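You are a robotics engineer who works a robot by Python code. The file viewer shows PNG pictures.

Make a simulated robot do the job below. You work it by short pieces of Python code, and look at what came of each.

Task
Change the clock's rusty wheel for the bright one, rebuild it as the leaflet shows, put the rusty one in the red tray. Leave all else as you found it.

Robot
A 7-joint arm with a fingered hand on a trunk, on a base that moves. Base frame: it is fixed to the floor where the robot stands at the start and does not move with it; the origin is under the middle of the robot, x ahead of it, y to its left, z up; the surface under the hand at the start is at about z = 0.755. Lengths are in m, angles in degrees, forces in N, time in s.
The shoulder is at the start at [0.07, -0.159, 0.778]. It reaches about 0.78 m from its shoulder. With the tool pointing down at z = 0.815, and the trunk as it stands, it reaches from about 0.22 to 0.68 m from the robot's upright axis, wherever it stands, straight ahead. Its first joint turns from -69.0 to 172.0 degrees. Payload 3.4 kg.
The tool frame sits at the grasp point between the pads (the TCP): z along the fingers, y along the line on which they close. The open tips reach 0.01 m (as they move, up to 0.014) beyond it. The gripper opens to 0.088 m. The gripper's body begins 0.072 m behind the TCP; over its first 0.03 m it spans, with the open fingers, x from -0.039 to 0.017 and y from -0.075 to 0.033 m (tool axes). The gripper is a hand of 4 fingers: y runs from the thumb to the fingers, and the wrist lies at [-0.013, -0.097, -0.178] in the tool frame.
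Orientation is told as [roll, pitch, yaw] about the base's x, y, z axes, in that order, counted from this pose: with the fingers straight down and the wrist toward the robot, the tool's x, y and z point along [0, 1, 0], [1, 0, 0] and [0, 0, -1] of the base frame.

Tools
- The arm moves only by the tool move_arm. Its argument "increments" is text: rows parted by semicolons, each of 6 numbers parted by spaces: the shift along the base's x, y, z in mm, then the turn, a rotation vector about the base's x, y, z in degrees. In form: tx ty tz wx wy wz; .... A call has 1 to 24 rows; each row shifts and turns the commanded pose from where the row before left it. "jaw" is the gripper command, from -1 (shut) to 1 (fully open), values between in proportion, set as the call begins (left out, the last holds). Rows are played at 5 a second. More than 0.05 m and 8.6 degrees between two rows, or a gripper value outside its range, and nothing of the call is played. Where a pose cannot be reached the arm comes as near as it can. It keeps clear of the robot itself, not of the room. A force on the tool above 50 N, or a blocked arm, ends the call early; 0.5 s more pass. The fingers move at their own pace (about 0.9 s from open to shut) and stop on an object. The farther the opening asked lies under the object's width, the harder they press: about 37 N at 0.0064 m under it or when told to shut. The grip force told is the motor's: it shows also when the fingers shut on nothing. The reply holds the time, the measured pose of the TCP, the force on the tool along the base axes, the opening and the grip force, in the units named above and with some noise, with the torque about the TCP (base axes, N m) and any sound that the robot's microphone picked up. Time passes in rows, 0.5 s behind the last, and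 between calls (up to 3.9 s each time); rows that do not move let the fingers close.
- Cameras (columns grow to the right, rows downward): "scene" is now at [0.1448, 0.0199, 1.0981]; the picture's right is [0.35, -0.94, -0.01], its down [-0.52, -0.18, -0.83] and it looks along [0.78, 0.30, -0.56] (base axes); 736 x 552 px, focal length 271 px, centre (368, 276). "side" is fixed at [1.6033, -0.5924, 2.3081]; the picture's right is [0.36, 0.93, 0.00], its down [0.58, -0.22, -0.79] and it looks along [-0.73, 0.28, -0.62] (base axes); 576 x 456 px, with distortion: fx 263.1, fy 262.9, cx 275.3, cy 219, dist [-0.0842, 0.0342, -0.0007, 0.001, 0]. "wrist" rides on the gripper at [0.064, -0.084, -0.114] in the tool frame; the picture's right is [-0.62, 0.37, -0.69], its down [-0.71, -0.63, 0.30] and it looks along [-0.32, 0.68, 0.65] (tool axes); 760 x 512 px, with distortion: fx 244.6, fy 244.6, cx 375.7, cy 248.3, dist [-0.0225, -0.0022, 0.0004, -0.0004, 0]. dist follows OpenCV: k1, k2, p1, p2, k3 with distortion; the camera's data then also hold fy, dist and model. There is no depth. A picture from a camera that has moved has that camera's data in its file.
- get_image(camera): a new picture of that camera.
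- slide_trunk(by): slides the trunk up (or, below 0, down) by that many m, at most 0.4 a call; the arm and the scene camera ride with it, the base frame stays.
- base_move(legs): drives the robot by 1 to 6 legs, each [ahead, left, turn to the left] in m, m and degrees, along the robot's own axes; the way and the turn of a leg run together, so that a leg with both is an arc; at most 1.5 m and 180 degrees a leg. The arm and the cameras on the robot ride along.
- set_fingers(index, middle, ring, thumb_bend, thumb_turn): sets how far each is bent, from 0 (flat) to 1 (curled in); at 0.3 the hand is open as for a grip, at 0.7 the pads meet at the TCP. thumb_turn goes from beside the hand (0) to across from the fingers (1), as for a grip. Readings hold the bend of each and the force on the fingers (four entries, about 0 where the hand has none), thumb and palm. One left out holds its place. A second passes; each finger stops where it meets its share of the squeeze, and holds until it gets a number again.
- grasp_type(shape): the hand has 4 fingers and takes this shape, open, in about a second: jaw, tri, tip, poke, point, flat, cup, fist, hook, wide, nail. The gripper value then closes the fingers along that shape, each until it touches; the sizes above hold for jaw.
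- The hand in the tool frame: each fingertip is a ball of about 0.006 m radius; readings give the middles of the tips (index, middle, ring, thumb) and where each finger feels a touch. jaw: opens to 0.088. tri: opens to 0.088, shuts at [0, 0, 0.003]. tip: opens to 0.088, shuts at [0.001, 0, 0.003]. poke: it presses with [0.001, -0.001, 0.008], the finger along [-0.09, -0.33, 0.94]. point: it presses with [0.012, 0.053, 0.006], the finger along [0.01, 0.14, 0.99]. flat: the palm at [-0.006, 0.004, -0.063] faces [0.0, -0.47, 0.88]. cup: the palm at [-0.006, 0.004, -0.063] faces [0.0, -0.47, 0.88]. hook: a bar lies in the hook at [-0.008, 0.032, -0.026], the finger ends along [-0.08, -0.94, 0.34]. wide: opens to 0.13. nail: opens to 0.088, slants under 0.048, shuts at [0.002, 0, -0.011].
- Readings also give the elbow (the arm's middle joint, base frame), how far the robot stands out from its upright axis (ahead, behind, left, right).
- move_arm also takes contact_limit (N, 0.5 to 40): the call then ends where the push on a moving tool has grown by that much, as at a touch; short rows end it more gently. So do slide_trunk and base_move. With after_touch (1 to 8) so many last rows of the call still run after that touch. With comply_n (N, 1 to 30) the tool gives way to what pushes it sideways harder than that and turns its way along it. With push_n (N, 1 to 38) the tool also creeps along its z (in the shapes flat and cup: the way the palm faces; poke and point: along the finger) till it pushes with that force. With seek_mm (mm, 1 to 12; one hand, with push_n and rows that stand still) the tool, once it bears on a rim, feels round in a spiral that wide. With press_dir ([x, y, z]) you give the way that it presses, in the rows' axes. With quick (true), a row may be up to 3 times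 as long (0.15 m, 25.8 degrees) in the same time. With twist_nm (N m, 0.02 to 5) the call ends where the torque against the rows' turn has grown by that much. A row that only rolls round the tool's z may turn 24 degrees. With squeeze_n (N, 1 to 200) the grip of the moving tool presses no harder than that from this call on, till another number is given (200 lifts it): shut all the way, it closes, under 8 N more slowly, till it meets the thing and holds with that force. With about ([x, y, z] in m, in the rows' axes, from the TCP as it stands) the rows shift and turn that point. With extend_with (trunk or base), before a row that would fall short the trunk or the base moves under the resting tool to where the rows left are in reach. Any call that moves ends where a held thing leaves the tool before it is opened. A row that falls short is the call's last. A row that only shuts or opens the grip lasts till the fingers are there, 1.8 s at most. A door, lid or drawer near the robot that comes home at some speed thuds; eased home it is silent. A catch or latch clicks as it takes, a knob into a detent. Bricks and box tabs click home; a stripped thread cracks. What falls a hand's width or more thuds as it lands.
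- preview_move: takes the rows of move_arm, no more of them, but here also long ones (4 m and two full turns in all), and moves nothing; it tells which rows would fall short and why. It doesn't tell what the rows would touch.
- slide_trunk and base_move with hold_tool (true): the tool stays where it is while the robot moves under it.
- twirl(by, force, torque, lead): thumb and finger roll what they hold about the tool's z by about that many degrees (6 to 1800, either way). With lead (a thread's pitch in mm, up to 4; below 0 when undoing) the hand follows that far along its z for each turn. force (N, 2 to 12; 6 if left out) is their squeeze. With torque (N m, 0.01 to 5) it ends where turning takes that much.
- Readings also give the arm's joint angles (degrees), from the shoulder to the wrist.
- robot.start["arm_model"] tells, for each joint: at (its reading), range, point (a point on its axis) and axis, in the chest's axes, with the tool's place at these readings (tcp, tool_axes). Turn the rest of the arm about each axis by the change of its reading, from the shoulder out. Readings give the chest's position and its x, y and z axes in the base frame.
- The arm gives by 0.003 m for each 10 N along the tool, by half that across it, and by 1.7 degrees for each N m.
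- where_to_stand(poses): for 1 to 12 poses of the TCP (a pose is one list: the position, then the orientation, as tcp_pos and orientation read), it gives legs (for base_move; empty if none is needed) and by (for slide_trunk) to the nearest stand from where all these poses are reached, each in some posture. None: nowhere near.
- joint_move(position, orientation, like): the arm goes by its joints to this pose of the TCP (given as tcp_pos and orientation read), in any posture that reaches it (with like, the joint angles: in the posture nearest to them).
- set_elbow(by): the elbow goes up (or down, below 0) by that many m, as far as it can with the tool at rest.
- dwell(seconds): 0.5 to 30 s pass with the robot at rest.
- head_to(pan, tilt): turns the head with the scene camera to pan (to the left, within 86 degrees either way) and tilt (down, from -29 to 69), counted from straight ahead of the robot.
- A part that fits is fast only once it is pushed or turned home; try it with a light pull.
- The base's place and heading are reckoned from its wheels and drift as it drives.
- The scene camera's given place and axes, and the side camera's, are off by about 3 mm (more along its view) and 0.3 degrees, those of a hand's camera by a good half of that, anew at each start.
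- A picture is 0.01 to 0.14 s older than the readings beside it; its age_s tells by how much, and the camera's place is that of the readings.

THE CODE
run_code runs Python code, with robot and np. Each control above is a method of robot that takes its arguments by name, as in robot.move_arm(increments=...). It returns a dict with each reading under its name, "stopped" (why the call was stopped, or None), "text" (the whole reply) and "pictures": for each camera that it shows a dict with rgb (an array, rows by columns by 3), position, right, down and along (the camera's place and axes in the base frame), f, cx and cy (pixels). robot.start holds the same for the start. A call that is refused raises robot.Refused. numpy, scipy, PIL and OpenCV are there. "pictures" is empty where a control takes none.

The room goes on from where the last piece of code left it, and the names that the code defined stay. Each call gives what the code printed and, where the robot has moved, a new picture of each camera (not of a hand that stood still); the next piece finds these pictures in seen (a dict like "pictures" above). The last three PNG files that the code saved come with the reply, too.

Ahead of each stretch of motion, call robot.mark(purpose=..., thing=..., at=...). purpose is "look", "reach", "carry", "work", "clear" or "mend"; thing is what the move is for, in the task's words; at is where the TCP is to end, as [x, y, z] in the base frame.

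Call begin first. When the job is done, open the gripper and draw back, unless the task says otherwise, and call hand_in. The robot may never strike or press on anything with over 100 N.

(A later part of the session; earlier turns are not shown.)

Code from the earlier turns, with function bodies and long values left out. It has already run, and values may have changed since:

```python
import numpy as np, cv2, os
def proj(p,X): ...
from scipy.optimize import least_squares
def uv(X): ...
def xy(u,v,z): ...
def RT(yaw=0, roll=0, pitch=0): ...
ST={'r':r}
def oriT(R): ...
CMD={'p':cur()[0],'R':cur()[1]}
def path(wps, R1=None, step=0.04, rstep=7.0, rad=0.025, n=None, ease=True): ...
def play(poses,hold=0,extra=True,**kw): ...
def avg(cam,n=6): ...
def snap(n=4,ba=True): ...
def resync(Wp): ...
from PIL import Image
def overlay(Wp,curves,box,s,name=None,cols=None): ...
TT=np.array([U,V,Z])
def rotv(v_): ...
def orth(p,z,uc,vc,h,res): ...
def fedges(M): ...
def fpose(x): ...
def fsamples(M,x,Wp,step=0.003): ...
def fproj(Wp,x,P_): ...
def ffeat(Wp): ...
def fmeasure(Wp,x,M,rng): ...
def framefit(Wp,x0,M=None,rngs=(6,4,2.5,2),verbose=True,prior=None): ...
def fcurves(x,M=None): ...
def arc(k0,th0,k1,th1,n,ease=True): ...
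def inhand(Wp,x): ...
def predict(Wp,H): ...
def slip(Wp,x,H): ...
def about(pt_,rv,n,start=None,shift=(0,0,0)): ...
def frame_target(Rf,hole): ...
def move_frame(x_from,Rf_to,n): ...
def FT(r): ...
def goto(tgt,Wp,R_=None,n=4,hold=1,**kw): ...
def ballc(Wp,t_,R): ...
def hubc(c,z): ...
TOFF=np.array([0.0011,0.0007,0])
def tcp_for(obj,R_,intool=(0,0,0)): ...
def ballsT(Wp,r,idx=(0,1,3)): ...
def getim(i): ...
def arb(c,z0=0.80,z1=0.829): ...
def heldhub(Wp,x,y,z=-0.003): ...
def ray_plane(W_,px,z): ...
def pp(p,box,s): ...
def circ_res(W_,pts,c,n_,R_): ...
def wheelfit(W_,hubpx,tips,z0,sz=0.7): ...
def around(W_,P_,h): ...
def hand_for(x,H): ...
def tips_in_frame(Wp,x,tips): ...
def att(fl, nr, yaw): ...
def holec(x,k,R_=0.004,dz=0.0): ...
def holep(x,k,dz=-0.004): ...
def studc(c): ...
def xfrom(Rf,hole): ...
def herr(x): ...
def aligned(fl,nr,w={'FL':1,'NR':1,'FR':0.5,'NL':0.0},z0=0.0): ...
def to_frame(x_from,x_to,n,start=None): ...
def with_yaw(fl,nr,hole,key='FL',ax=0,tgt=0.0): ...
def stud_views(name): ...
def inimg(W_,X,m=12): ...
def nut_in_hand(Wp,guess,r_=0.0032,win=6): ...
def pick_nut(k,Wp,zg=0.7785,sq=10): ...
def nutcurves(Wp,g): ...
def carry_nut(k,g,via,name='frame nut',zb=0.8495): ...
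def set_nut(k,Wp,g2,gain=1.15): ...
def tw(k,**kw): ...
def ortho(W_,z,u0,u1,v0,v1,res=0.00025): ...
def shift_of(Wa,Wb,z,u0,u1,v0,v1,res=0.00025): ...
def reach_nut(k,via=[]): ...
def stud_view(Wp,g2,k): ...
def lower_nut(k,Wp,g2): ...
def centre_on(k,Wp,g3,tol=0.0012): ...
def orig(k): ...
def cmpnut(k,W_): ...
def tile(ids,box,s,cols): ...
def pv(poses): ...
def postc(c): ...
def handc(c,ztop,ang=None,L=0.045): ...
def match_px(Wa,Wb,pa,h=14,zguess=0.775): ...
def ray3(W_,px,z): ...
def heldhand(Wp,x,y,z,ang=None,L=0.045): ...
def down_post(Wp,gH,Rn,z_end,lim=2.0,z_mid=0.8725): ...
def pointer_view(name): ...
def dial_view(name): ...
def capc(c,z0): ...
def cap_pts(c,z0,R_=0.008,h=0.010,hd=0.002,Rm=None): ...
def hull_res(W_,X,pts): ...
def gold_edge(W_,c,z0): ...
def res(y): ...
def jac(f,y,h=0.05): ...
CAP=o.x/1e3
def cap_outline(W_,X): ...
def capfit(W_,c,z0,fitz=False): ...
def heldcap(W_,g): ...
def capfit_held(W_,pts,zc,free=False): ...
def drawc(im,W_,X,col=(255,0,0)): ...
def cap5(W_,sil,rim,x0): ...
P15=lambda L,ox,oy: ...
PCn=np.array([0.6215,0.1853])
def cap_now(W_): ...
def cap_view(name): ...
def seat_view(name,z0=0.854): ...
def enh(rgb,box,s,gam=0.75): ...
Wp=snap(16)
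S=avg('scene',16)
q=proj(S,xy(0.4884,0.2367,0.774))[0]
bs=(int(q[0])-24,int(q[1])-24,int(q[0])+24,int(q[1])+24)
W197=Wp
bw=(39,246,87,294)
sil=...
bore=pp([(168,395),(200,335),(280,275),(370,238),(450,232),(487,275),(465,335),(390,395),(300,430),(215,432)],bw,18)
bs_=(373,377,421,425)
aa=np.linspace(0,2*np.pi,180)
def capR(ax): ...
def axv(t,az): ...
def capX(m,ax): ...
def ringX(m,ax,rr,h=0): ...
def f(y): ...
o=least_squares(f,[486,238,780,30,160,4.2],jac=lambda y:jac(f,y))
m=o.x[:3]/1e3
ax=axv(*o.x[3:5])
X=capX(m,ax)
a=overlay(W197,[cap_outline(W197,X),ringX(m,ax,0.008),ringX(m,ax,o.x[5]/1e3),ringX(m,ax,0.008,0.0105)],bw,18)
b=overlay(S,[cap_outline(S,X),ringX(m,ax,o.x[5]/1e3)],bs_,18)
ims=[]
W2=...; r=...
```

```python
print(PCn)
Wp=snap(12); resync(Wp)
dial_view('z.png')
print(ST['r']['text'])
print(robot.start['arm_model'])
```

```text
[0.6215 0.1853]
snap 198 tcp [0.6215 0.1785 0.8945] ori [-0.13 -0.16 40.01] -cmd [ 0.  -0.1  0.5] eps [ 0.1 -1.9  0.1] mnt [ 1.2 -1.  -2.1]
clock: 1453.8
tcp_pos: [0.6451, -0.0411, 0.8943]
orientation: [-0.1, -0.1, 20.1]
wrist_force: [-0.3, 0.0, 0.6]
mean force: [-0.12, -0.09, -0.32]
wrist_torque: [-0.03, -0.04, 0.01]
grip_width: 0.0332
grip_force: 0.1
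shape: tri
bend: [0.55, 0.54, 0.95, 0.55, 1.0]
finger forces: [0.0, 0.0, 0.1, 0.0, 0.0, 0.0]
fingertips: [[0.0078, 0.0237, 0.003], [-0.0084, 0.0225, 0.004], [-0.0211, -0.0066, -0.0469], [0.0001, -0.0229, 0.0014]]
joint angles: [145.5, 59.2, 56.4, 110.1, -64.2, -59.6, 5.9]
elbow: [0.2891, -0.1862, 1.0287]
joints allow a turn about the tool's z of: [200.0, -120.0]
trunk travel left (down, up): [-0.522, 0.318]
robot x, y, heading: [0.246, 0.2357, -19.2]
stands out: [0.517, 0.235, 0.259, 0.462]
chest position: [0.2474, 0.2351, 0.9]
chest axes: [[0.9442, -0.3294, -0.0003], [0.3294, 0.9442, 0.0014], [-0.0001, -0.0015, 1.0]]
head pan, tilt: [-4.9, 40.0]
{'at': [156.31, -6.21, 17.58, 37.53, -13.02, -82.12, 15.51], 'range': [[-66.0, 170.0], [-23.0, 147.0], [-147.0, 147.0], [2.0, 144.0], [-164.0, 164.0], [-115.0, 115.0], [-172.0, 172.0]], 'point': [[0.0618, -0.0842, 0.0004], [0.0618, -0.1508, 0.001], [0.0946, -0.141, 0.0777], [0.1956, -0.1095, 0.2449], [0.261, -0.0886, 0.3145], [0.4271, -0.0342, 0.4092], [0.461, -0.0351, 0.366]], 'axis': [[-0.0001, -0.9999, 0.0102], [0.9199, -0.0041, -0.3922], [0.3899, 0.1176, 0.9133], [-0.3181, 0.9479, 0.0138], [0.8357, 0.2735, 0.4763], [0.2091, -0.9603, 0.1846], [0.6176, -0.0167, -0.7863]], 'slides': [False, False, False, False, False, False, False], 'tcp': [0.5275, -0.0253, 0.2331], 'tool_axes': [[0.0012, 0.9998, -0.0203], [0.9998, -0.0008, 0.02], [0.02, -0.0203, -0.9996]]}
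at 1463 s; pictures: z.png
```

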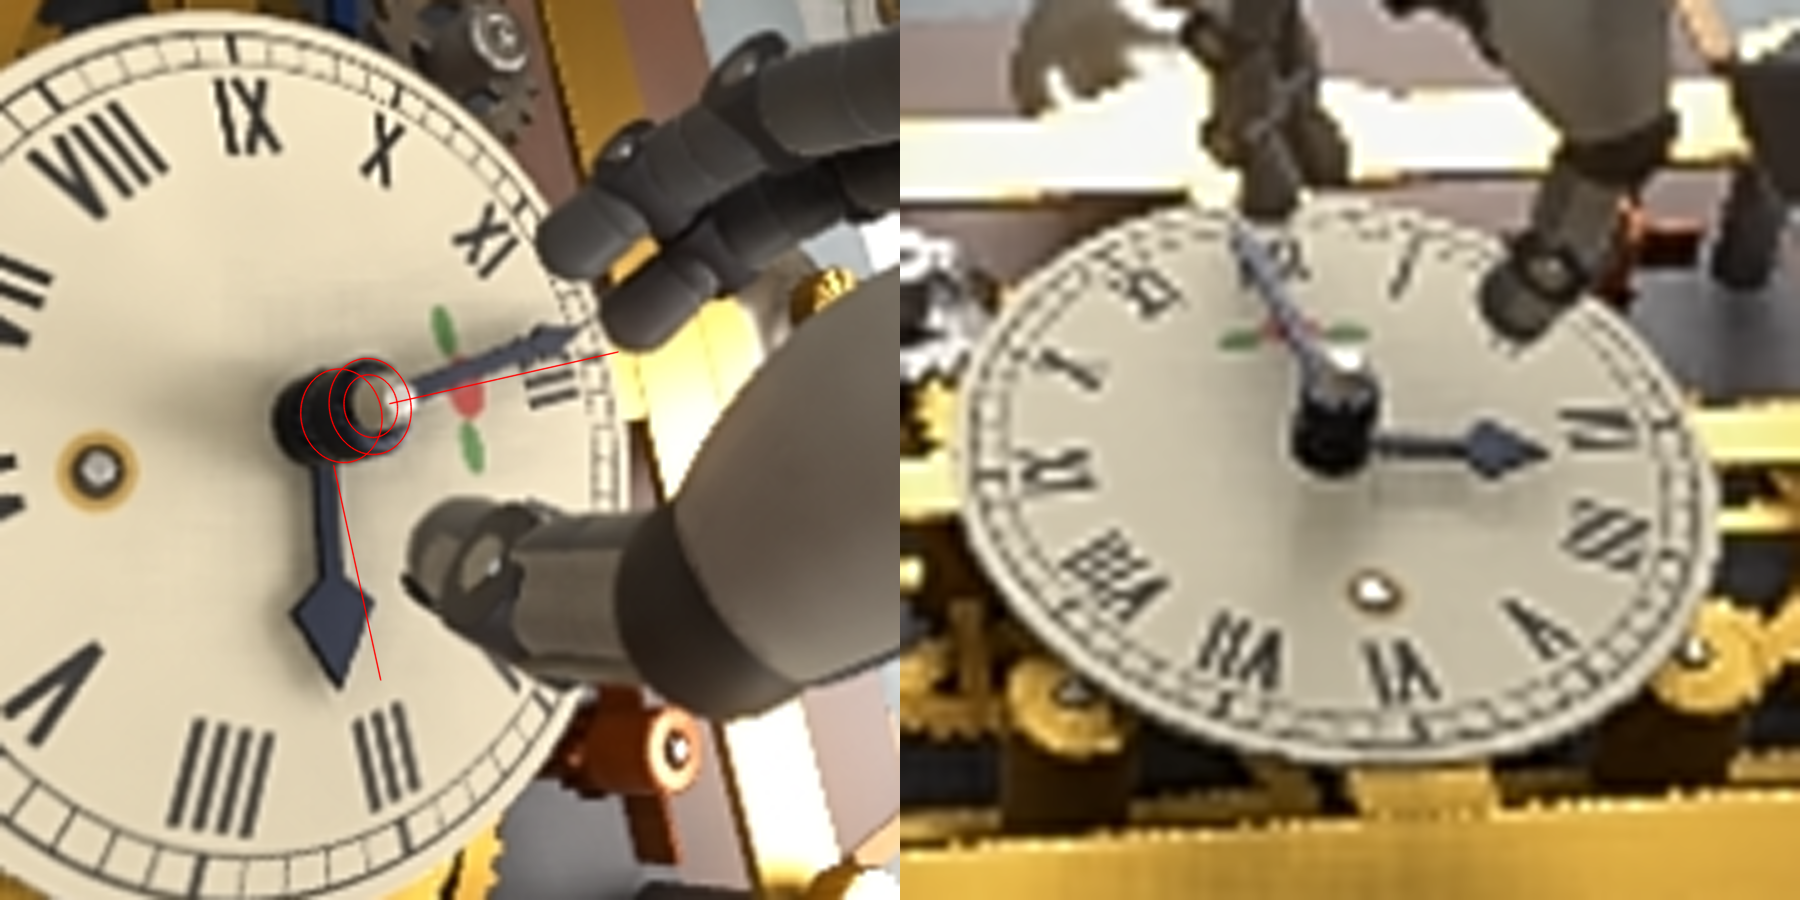

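```python
def dial_ortho(W_,name,zs=(0.8400,0.8478,0.8373),res=0.0002):
    out=[]
    for z in zs:
        u0,u1,v0,v1=PCn[0]-0.03,PCn[0]+0.075,PCn[1]-0.07,PCn[1]+0.03
        im=ortho(W_,z,u0,u1,v0,v1,res).copy()
        P=lambda u,v:(int(round((v1-v)/res*16)),int(round((u1-u)/res*16)))
        for a_ in (1.3,-88.7): cv2.line(im,P(*PCn),P(PCn[0]+0.07*np.cos(np.radians(a_)),PCn[1]+0.07*np.sin(np.radians(a_))),(255,0,0),1,cv2.LINE_AA,4)
        for rr in (0.0072,0.02,0.03,0.04,0.05,0.06): cv2.circle(im,P(*PCn),int(rr/res*16),(0,160,255),1,cv2.LINE_AA,4)
        out.append(im)
    Image.fromarray(np.hstack(out)).save(name)
dial_ortho(Wp,'z.png',res=0.00016)
```

```text
at 1463 s; pictures: z.png
```

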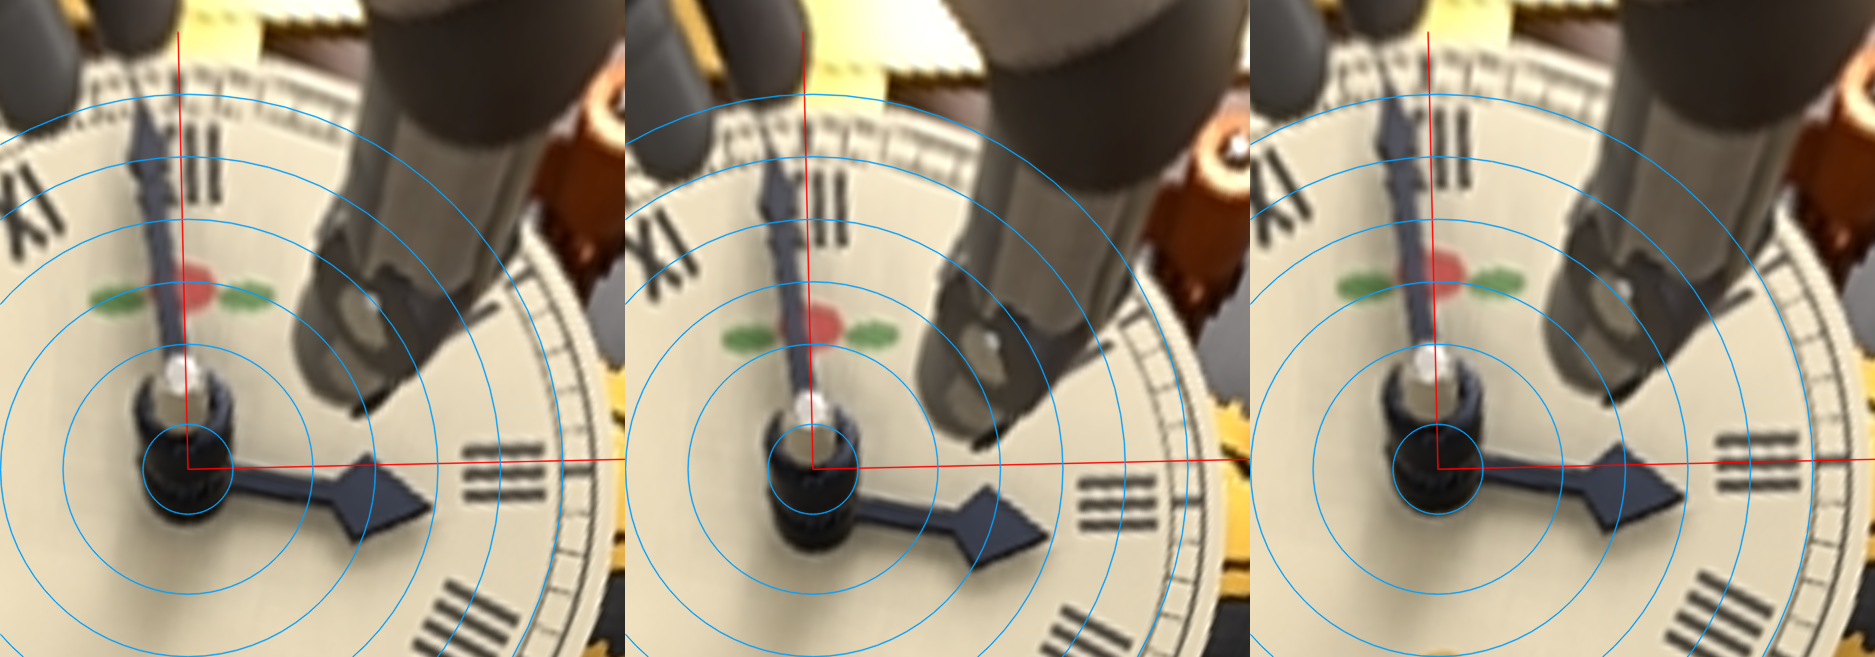

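```python
robot.mark(purpose='mend',thing='hour hand, nudged off III',at=[float(x) for x in xy(0.606,0.153,0.847)])
r=robot.grasp_type(shape='tip'); print(r['fingertips'],r['bend'])
RN=RT(40)
RN=rotv(RN[:,0]*4.0*np.sign(-np.cross(RN[:,0],RN[:,1])[2]))@RN   # index a little lower than thumb
print(TT@RN, oriT(RN))
r=play(path([(0.600,0.156,0.888),(0.598,0.154,0.862)],RN,n=8,rad=0.012),hold=1,jaw=-1,squeeze_n=8)
Wp=snap(6)
tips=np.array(r['fingertips']); print([uv(Wp['tcp']+Wp['Rt']@(t+TOFF)) for t in tips])
a_=np.linspace(0,2*np.pi,40)
def ballc(W_,P,R_=0.006):
    d=P-np.array(W_['position']); d/=np.linalg.norm(d); e1=np.cross(d,[0,0,1.]); e1/=np.linalg.norm(e1); e2=np.cross(d,e1)
    return P+R_*(np.cos(a_)[:,None]*e1+np.sin(a_)[:,None]*e2)
overlay(Wp,[ballc(Wp,Wp['tcp']+Wp['Rt']@(t+TOFF)) for t in tips[[0,3]]]+handc(PCn,0.8533),(270,220,430,370),7,'z.png');
```

```text
[[0.0002, 0.049, 0.0022], [-0.007, -0.0034, -0.0363], [-0.0211, -0.0066, -0.0469], [0.0007, -0.0502, 0.001]] [0.32, 0.91, 0.95, 0.34, 0.98]
[[-0.6428  0.7642 -0.0534]
 [ 0.766   0.6412 -0.0448]
 [-0.     -0.0698 -0.9976]] [-0.  4. 40.]
t 1466.2 uvz [0.5967 0.1556 0.8619] ori [-0.01  4.09 39.98] F [ 0.29 -0.21  0.1 ] T [-0.01   0.028  0.02 ] w 0.0117 gf 0.0 stop None
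   cmd [0.598 0.154 0.862] tips [[0.0001, 0.0074, 0.0048], [-0.0075, -0.0029, -0.0401], [-0.0211, -0.0066, -0.0469], [0.0003, -0.0185, 0.003]] ff [0.0, 0.0, 0.1, 0.0, 0.1, 0.0] q [147.0, 64.7, 52.6, 115.6, -66.9, -62.4, 5.6]
snap 199 tcp [0.5981 0.1544 0.8612] ori [-0.06  4.11 40.08] -cmd [ 0.1  0.4 -0.8] eps [ 1.3 -1.  -0.7] mnt [ 1.2 -1.  -2. ]
[array([0.6032, 0.1603, 0.8558]), array([0.6027, 0.15  , 0.9014]), array([0.609 , 0.1376, 0.9084]), array([0.5834, 0.1439, 0.8595])]
at 1466 s; pictures: scene, wrist, side, z.png
```

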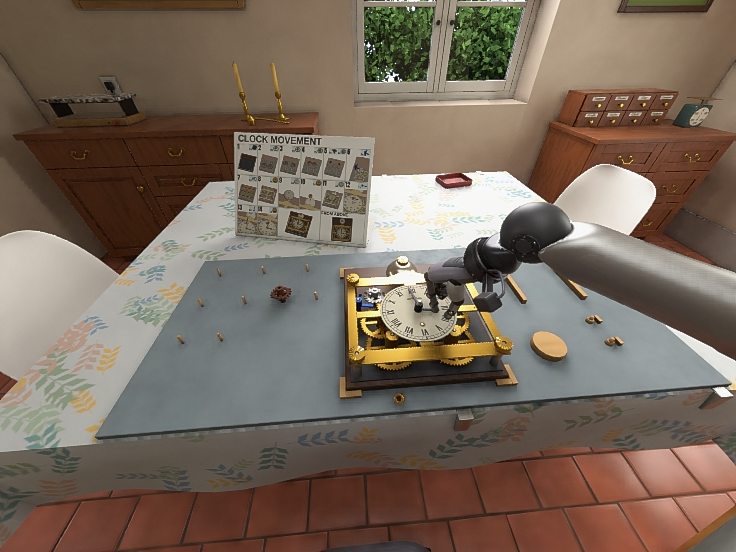

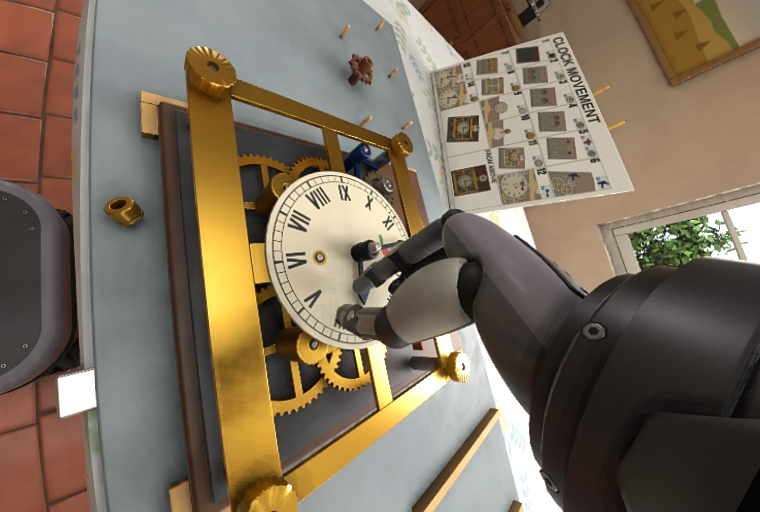

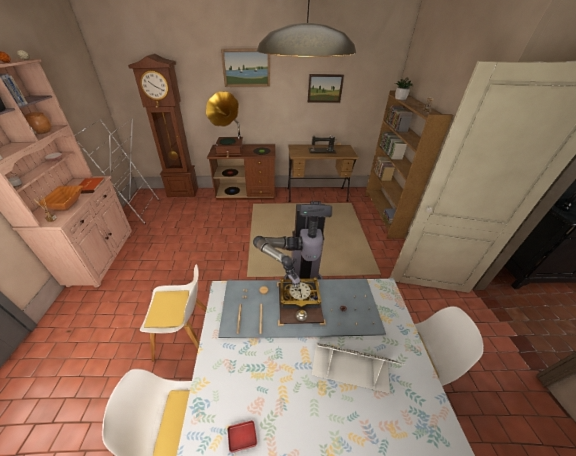

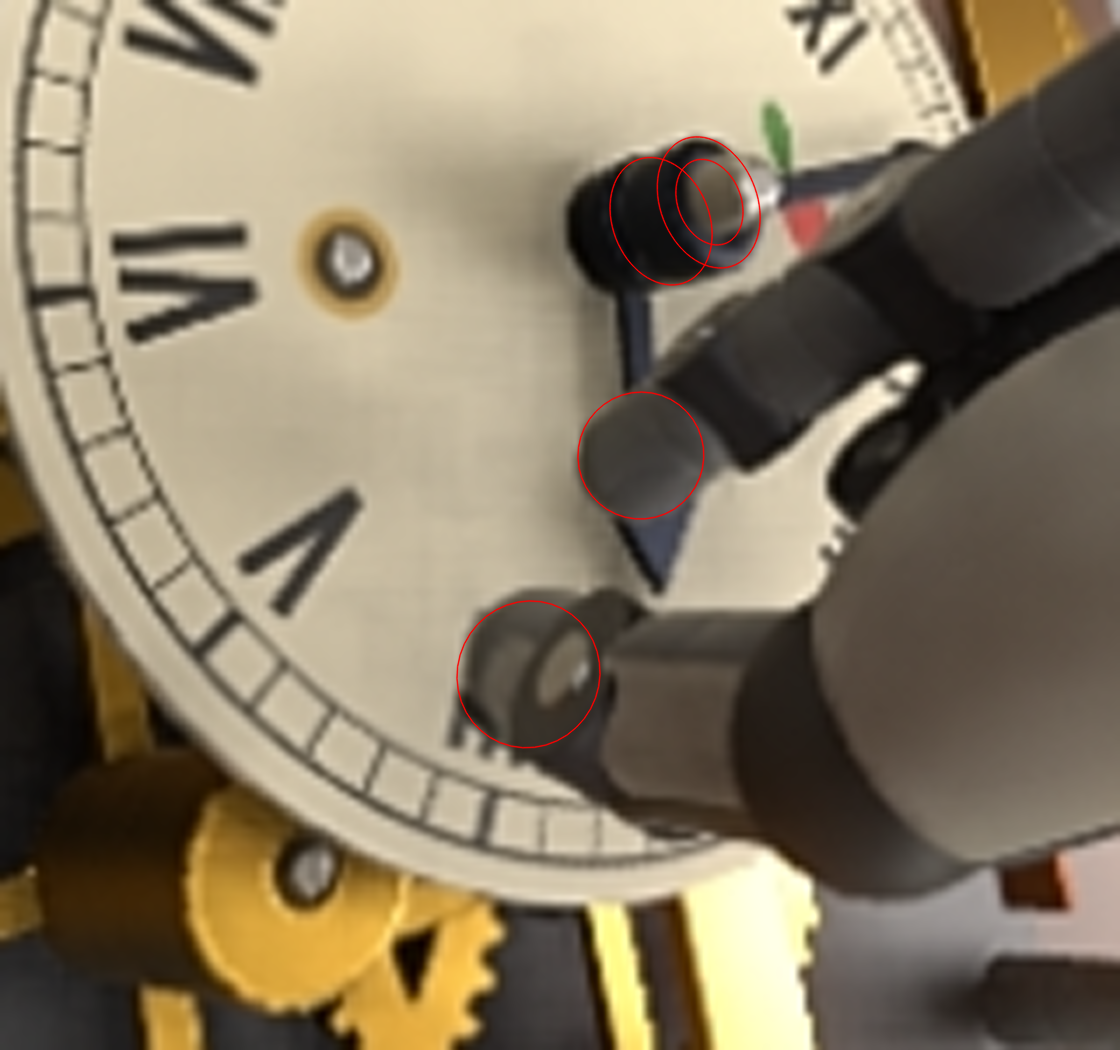

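```python
def tipsW(W_,r): return [uv(W_['tcp']+W_['Rt']@(np.array(t)+TOFF)) for t in r['fingertips']]
c=uv(CMD['p'])
r=play(path([(c[0]+0.0005,c[1]-0.0005,c[2]-0.0122)],n=4),hold=2,extra=False,contact_limit=1.5); FT(r)
Wp=snap(6); print(tipsW(Wp,r))
dial_ortho(Wp,'z.png',zs=(0.8393,0.8478,0.8373),res=0.00016)
```

```text
t 1468.3 uvz [0.5976 0.1554 0.8493] ori [-0.02  4.12 39.95] F [0.23 1.14 1.4 ] T [ 0.014 -0.038  0.01 ] w 0.0002 gf 7.8 stop None
   > mean force: [0.12, -0.08, 0.27]
   F uvz [ 0.14 -0.03  0.27] T uvz [ 0.014 -0.038  0.01 ] w 0.0002 ff [0.0, 0.0, 0.0, 0.1, 0.0, 0.0] tips [[0.0021, 0.0005, 0.0025], [-0.0017, -0.0065, 0.0022]] touch None None
snap 200 tcp [0.5988 0.1541 0.8495] ori [-0.07  4.12 40.07] -cmd [ 0.3  0.6 -0.3] eps [ 1.2 -1.2  0.2] mnt [ 1.2 -1.  -2. ]
[array([0.5975, 0.1572, 0.847 ]), array([0.6051, 0.1509, 0.8985]), array([0.6108, 0.1385, 0.904 ]), array([0.5947, 0.1498, 0.8478])]
at 1468 s; pictures: scene, wrist, side, z.png
```

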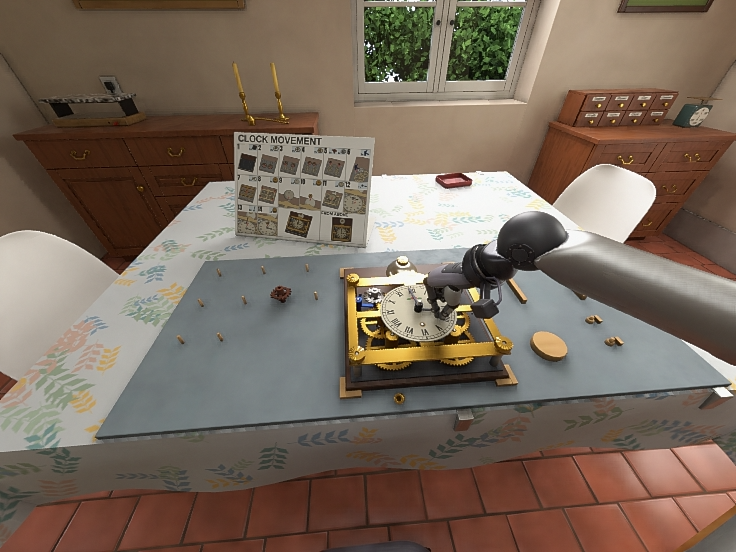

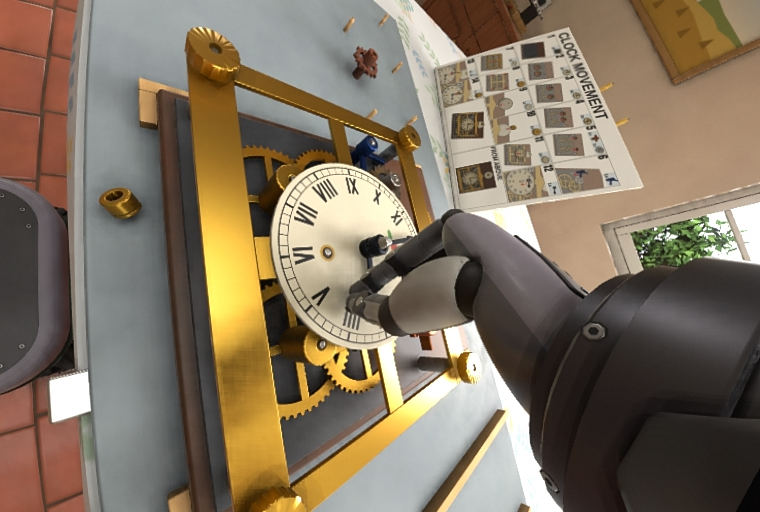

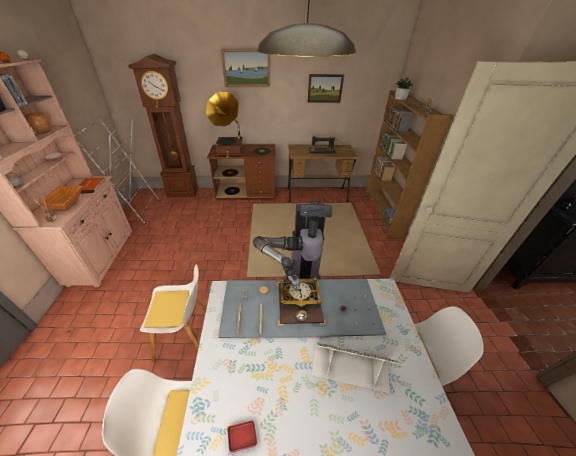

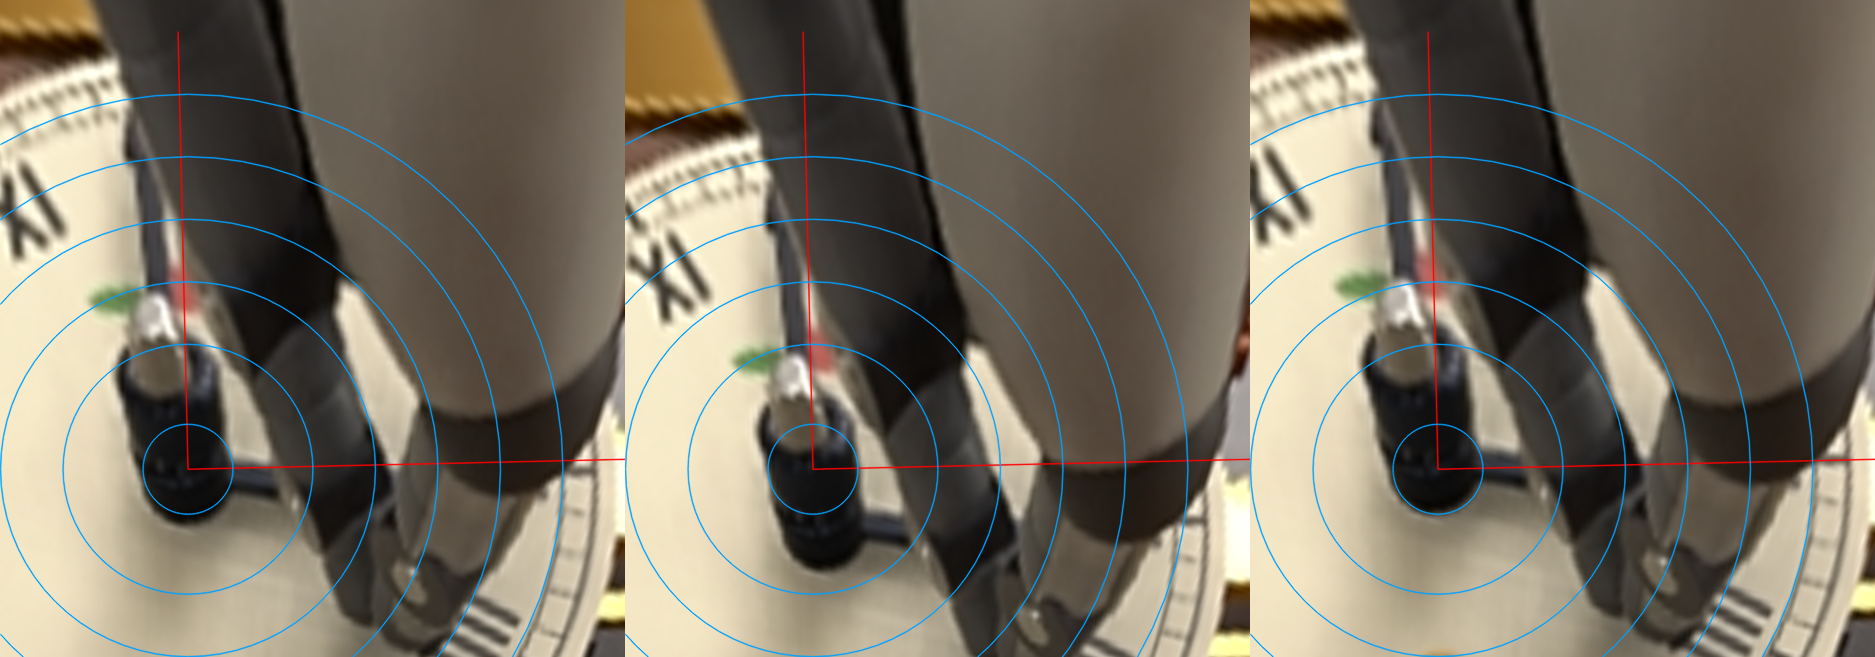

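```python
ti=tipsW(Wp,r)[0]; c=uv(CMD['p'])
d1=np.array([0.6025,0.1578,0.8436])-ti; d2=np.array([0.6104,0.1572,0.8436])-ti
r=play(path([tuple(c+d1),tuple(c+d2)],n=7,rad=0.002),hold=2,extra=False,contact_limit=3); FT(r)
Wp=snap(8); print(tipsW(Wp,r))
dial_ortho(Wp,'z.png',zs=(0.8393,0.8478),res=0.00016)
S=avg('scene',8); Image.fromarray(enh(S['rgb'],(375,265,465,355),10)).save('s.png')
```

```text
t 1470.2 uvz [0.6057 0.1552 0.8462] ori [-0.03  4.08 39.97] F [ 0.91 -1.05  2.1 ] T [ 0.01  -0.028  0.   ] w 0.0002 gf 8.8 stop stopped in row 7: the force on the tool changed by as much as was asked; the commanded pose now lies on the row's line, as far along as the tool got
   > stopped in row 7: the force on the tool changed by as much as was asked; the commanded pose now lies on the row's line, as far along as the tool got
   F uvz [ 0.91 -1.05  2.1 ] T uvz [ 0.01  -0.028  0.   ] w 0.0002 ff [0.1, 0.1, 0.0, 0.0, 0.0, 0.1] tips [[0.0022, 0.0003, 0.0033], [-0.0007, -0.0057, 0.0019]] touch None stopped in row 7: the force on the tool changed by as much as was asked; the commanded pose now lies on the row's line, as far along as the tool got
snap 201 tcp [0.6072 0.1551 0.8469] ori [-0.08  4.12 40.09] -cmd [ 1.4 -0.1  0.7] eps [ 1.4 -0.1  0.7] mnt [ 1.2 -1.  -2. ]
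[array([0.6056, 0.1581, 0.8435]), array([0.6134, 0.1519, 0.8958]), array([0.6216, 0.1408, 0.9018]), array([0.603 , 0.1521, 0.8453])]
at 1470 s; pictures: scene, wrist, side, z.png, s.png
```

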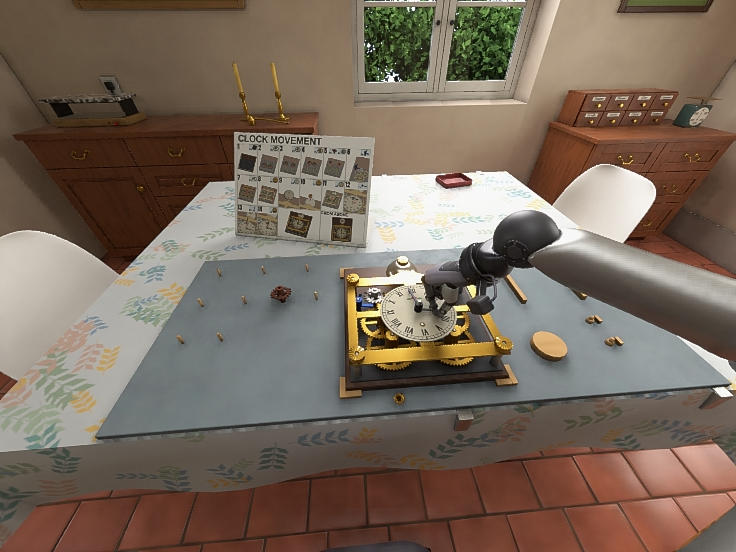

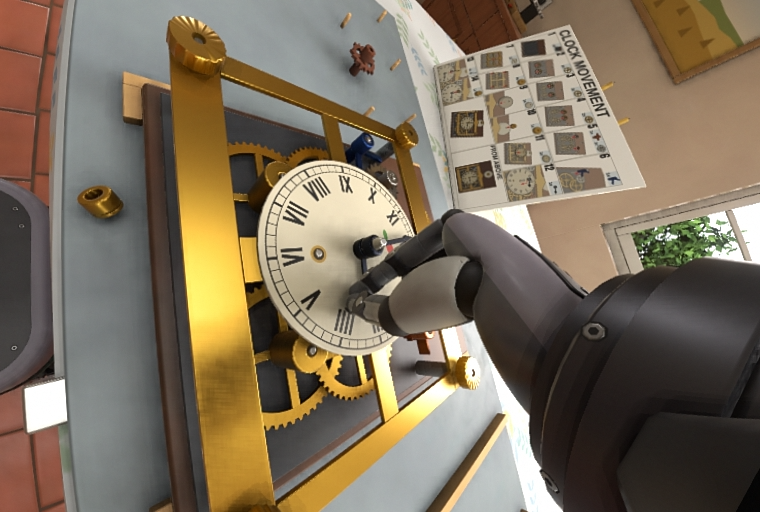

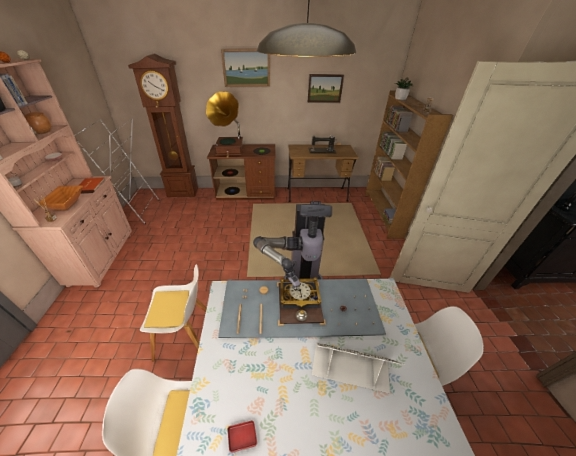

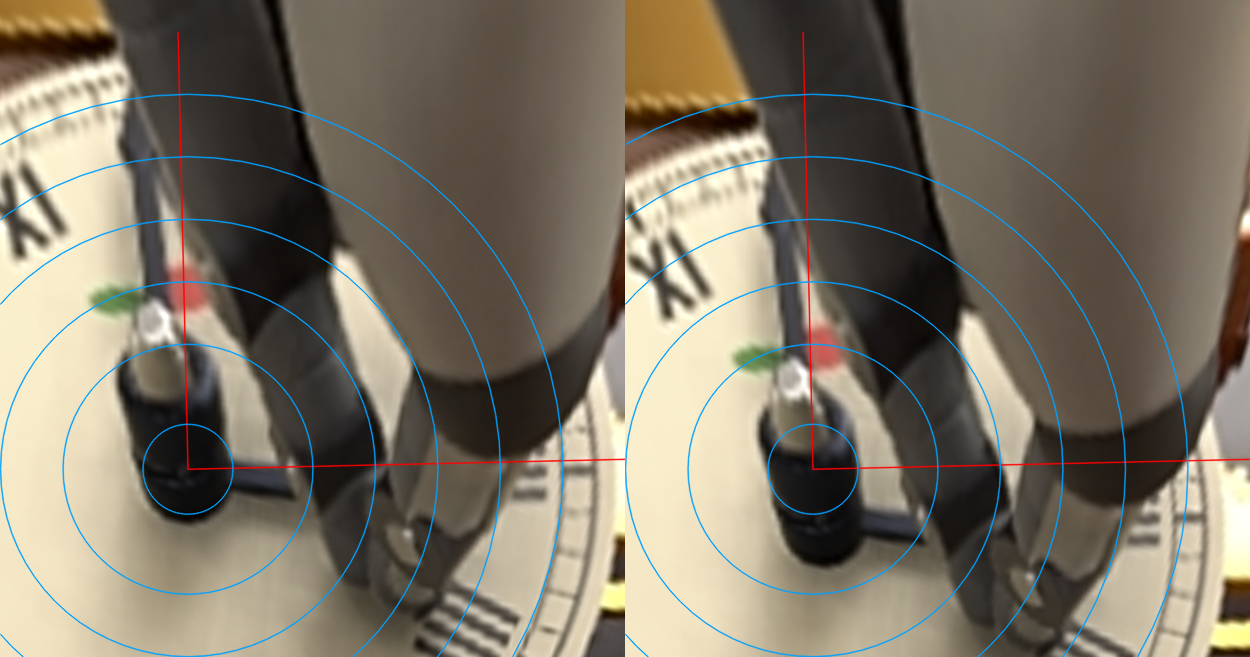

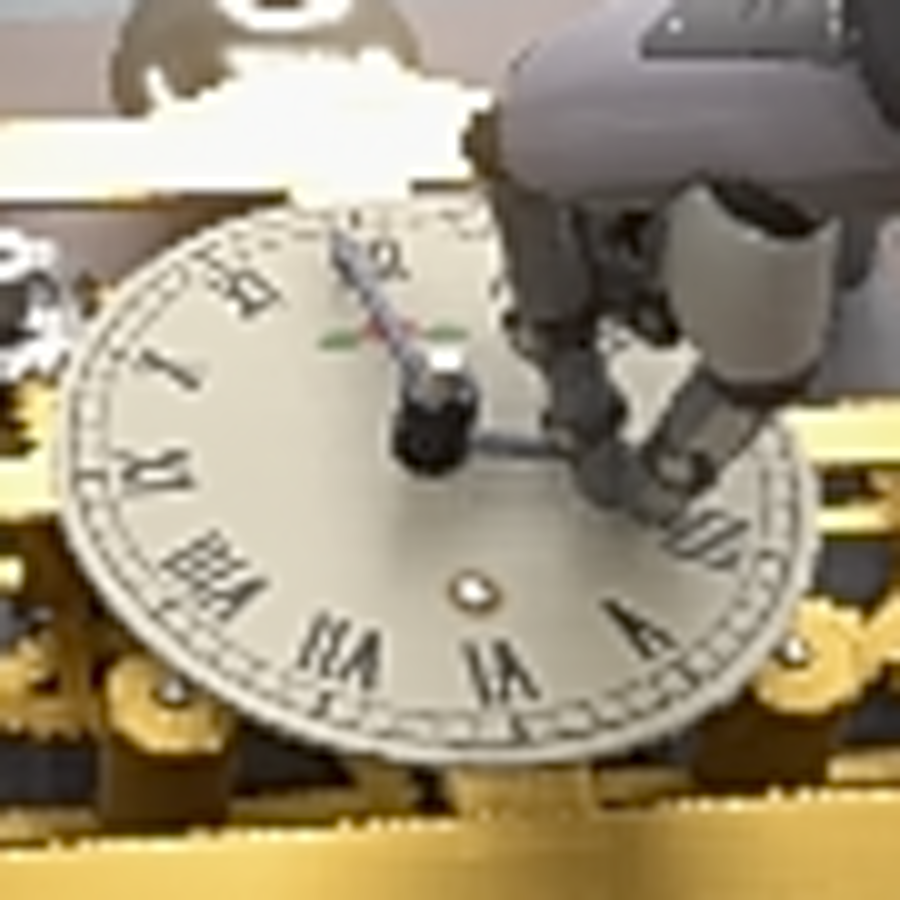

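```python
c=uv(CMD['p'])
r=play(path([tuple(c+[0.001,0,0.0005]),tuple(c+[0.0052,-0.0006,0.0005])],n=4,rad=0.001),hold=2,extra=False,contact_limit=5); FT(r)
Wp=snap(8); print(tipsW(Wp,r))
dial_ortho(Wp,'z.png',zs=(0.8393,0.8478),res=0.00016)
S=avg('scene',8); Image.fromarray(enh(S['rgb'],(375,265,465,355),10)).save('s.png')
```

```text
t 1471.5 uvz [0.6127 0.1557 0.8482] ori [-0.02  4.15 39.88] F [-0.62  0.84 -0.9 ] T [ 0.003  0.022 -0.01 ] w 0.0002 gf 7.7 stop None
   > mean force: [-0.19, 0.25, -0.07]
   F uvz [-0.26  0.17 -0.07] T uvz [ 0.003  0.022 -0.01 ] w 0.0002 ff [0.1, 0.0, 0.1, 0.0, 0.0, 0.1] tips [[0.0022, 0.0003, 0.0033], [-0.0007, -0.0057, 0.0019]] touch None None
snap 202 tcp [0.6121 0.1543 0.8472] ori [-0.01  4.12 40.06] -cmd [ 1.2 -0.3  0.6] eps [-0.5 -1.4 -0.9] mnt [ 1.2 -1.  -2. ]
[array([0.6106, 0.1573, 0.8439]), array([0.6185, 0.151 , 0.8962]), array([0.6266, 0.14  , 0.9022]), array([0.608 , 0.1513, 0.8457])]
at 1472 s; pictures: scene, wrist, side, z.png, s.png
```

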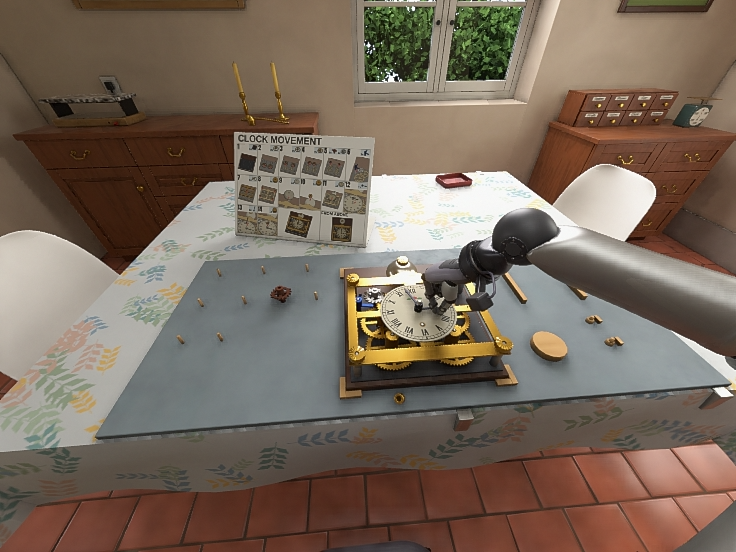

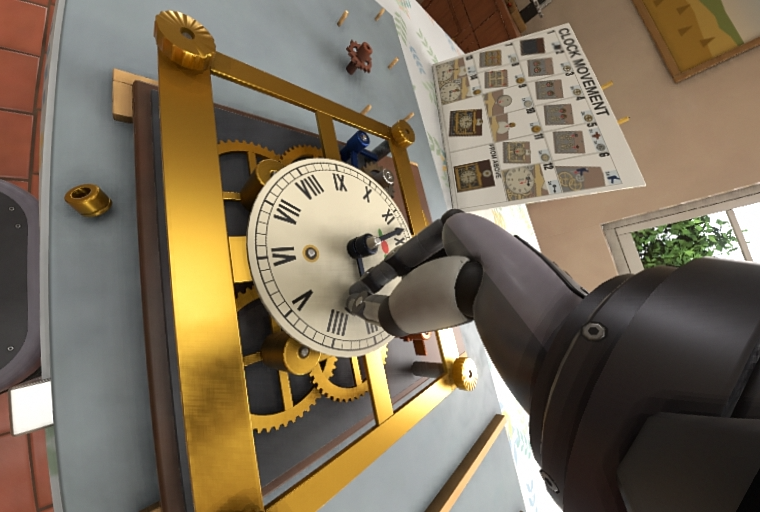

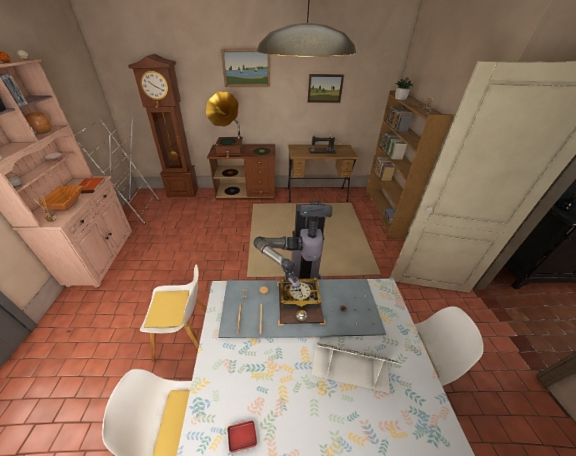

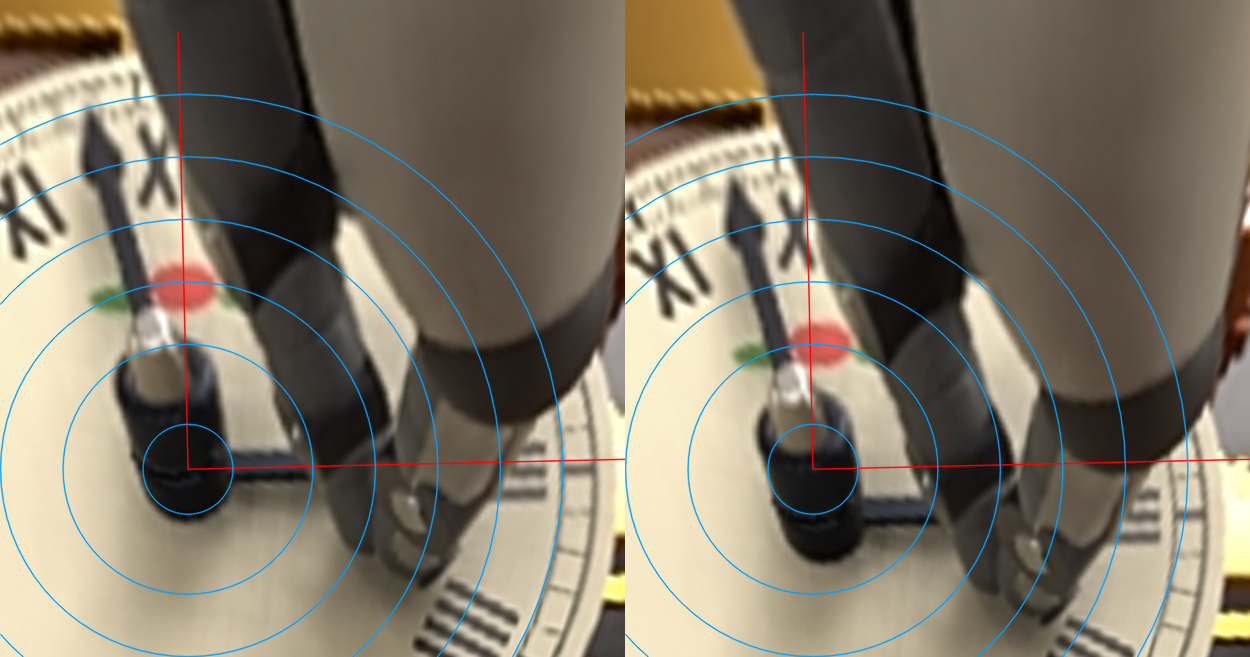

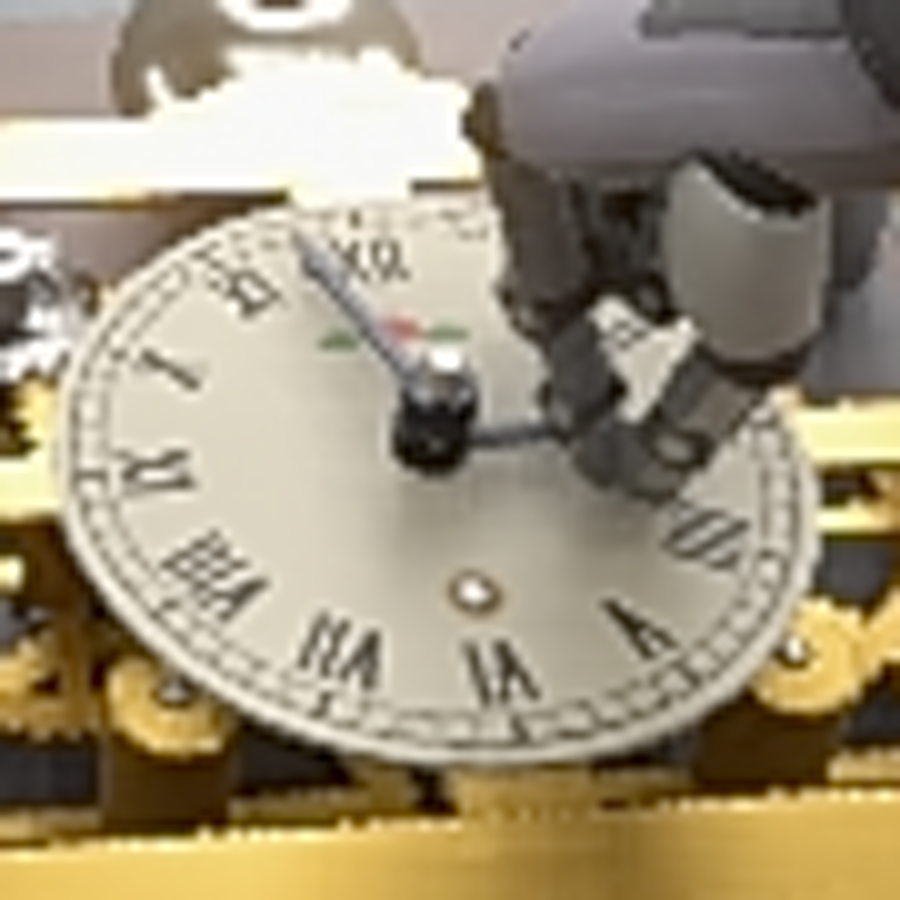

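```python
robot.mark(purpose='mend',thing='minute hand, nudged off XII',at=[float(x) for x in xy(0.666,0.199,0.851)])
th=tipsW(Wp,r)[3]; c=uv(CMD['p']); off=c-th
s0=np.array([0.6578,0.2088,0.8495])+off; s1=np.array([0.6623,0.1968,0.8495])+off
r=play(path([tuple(c+[-0.001,0,0.028]),(s0[0],s0[1],c[2]+0.028),tuple(s0)],n=10,rad=0.014),extra=False,contact_limit=None) if False else play(path([tuple(c+[-0.001,0,0.030]),(s0[0],s0[1],c[2]+0.030),tuple(s0)],n=10,rad=0.014),hold=1,extra=False)
Wp=snap(6); print(tipsW(Wp,r))
dial_ortho(Wp,'z.png',zs=(0.8393,0.8478),res=0.00016)
S=avg('scene',8); Image.fromarray(enh(S['rgb'],(375,265,465,355),10)).save('s.png')
```

```text
t 1474.4 uvz [0.661  0.2109 0.8504] ori [-0.08  4.15 39.98] F [ 0.2  -0.56  0.6 ] T [-0.036  0.04   0.   ] w 0.0002 gf 8.7 stop None
snap 203 tcp [0.6612 0.2106 0.8503] ori [-0.04  4.14 40.09] -cmd [ 0.4 -1.5 -0.1] eps [ 0.2 -0.4 -0.1] mnt [ 1.2 -1.  -2. ]
[array([0.6597, 0.2136, 0.847 ]), array([0.6675, 0.2073, 0.8993]), array([0.6757, 0.1963, 0.9053]), array([0.657 , 0.2076, 0.8488])]
at 1474 s; pictures: scene, wrist, side, z.png, s.png
```

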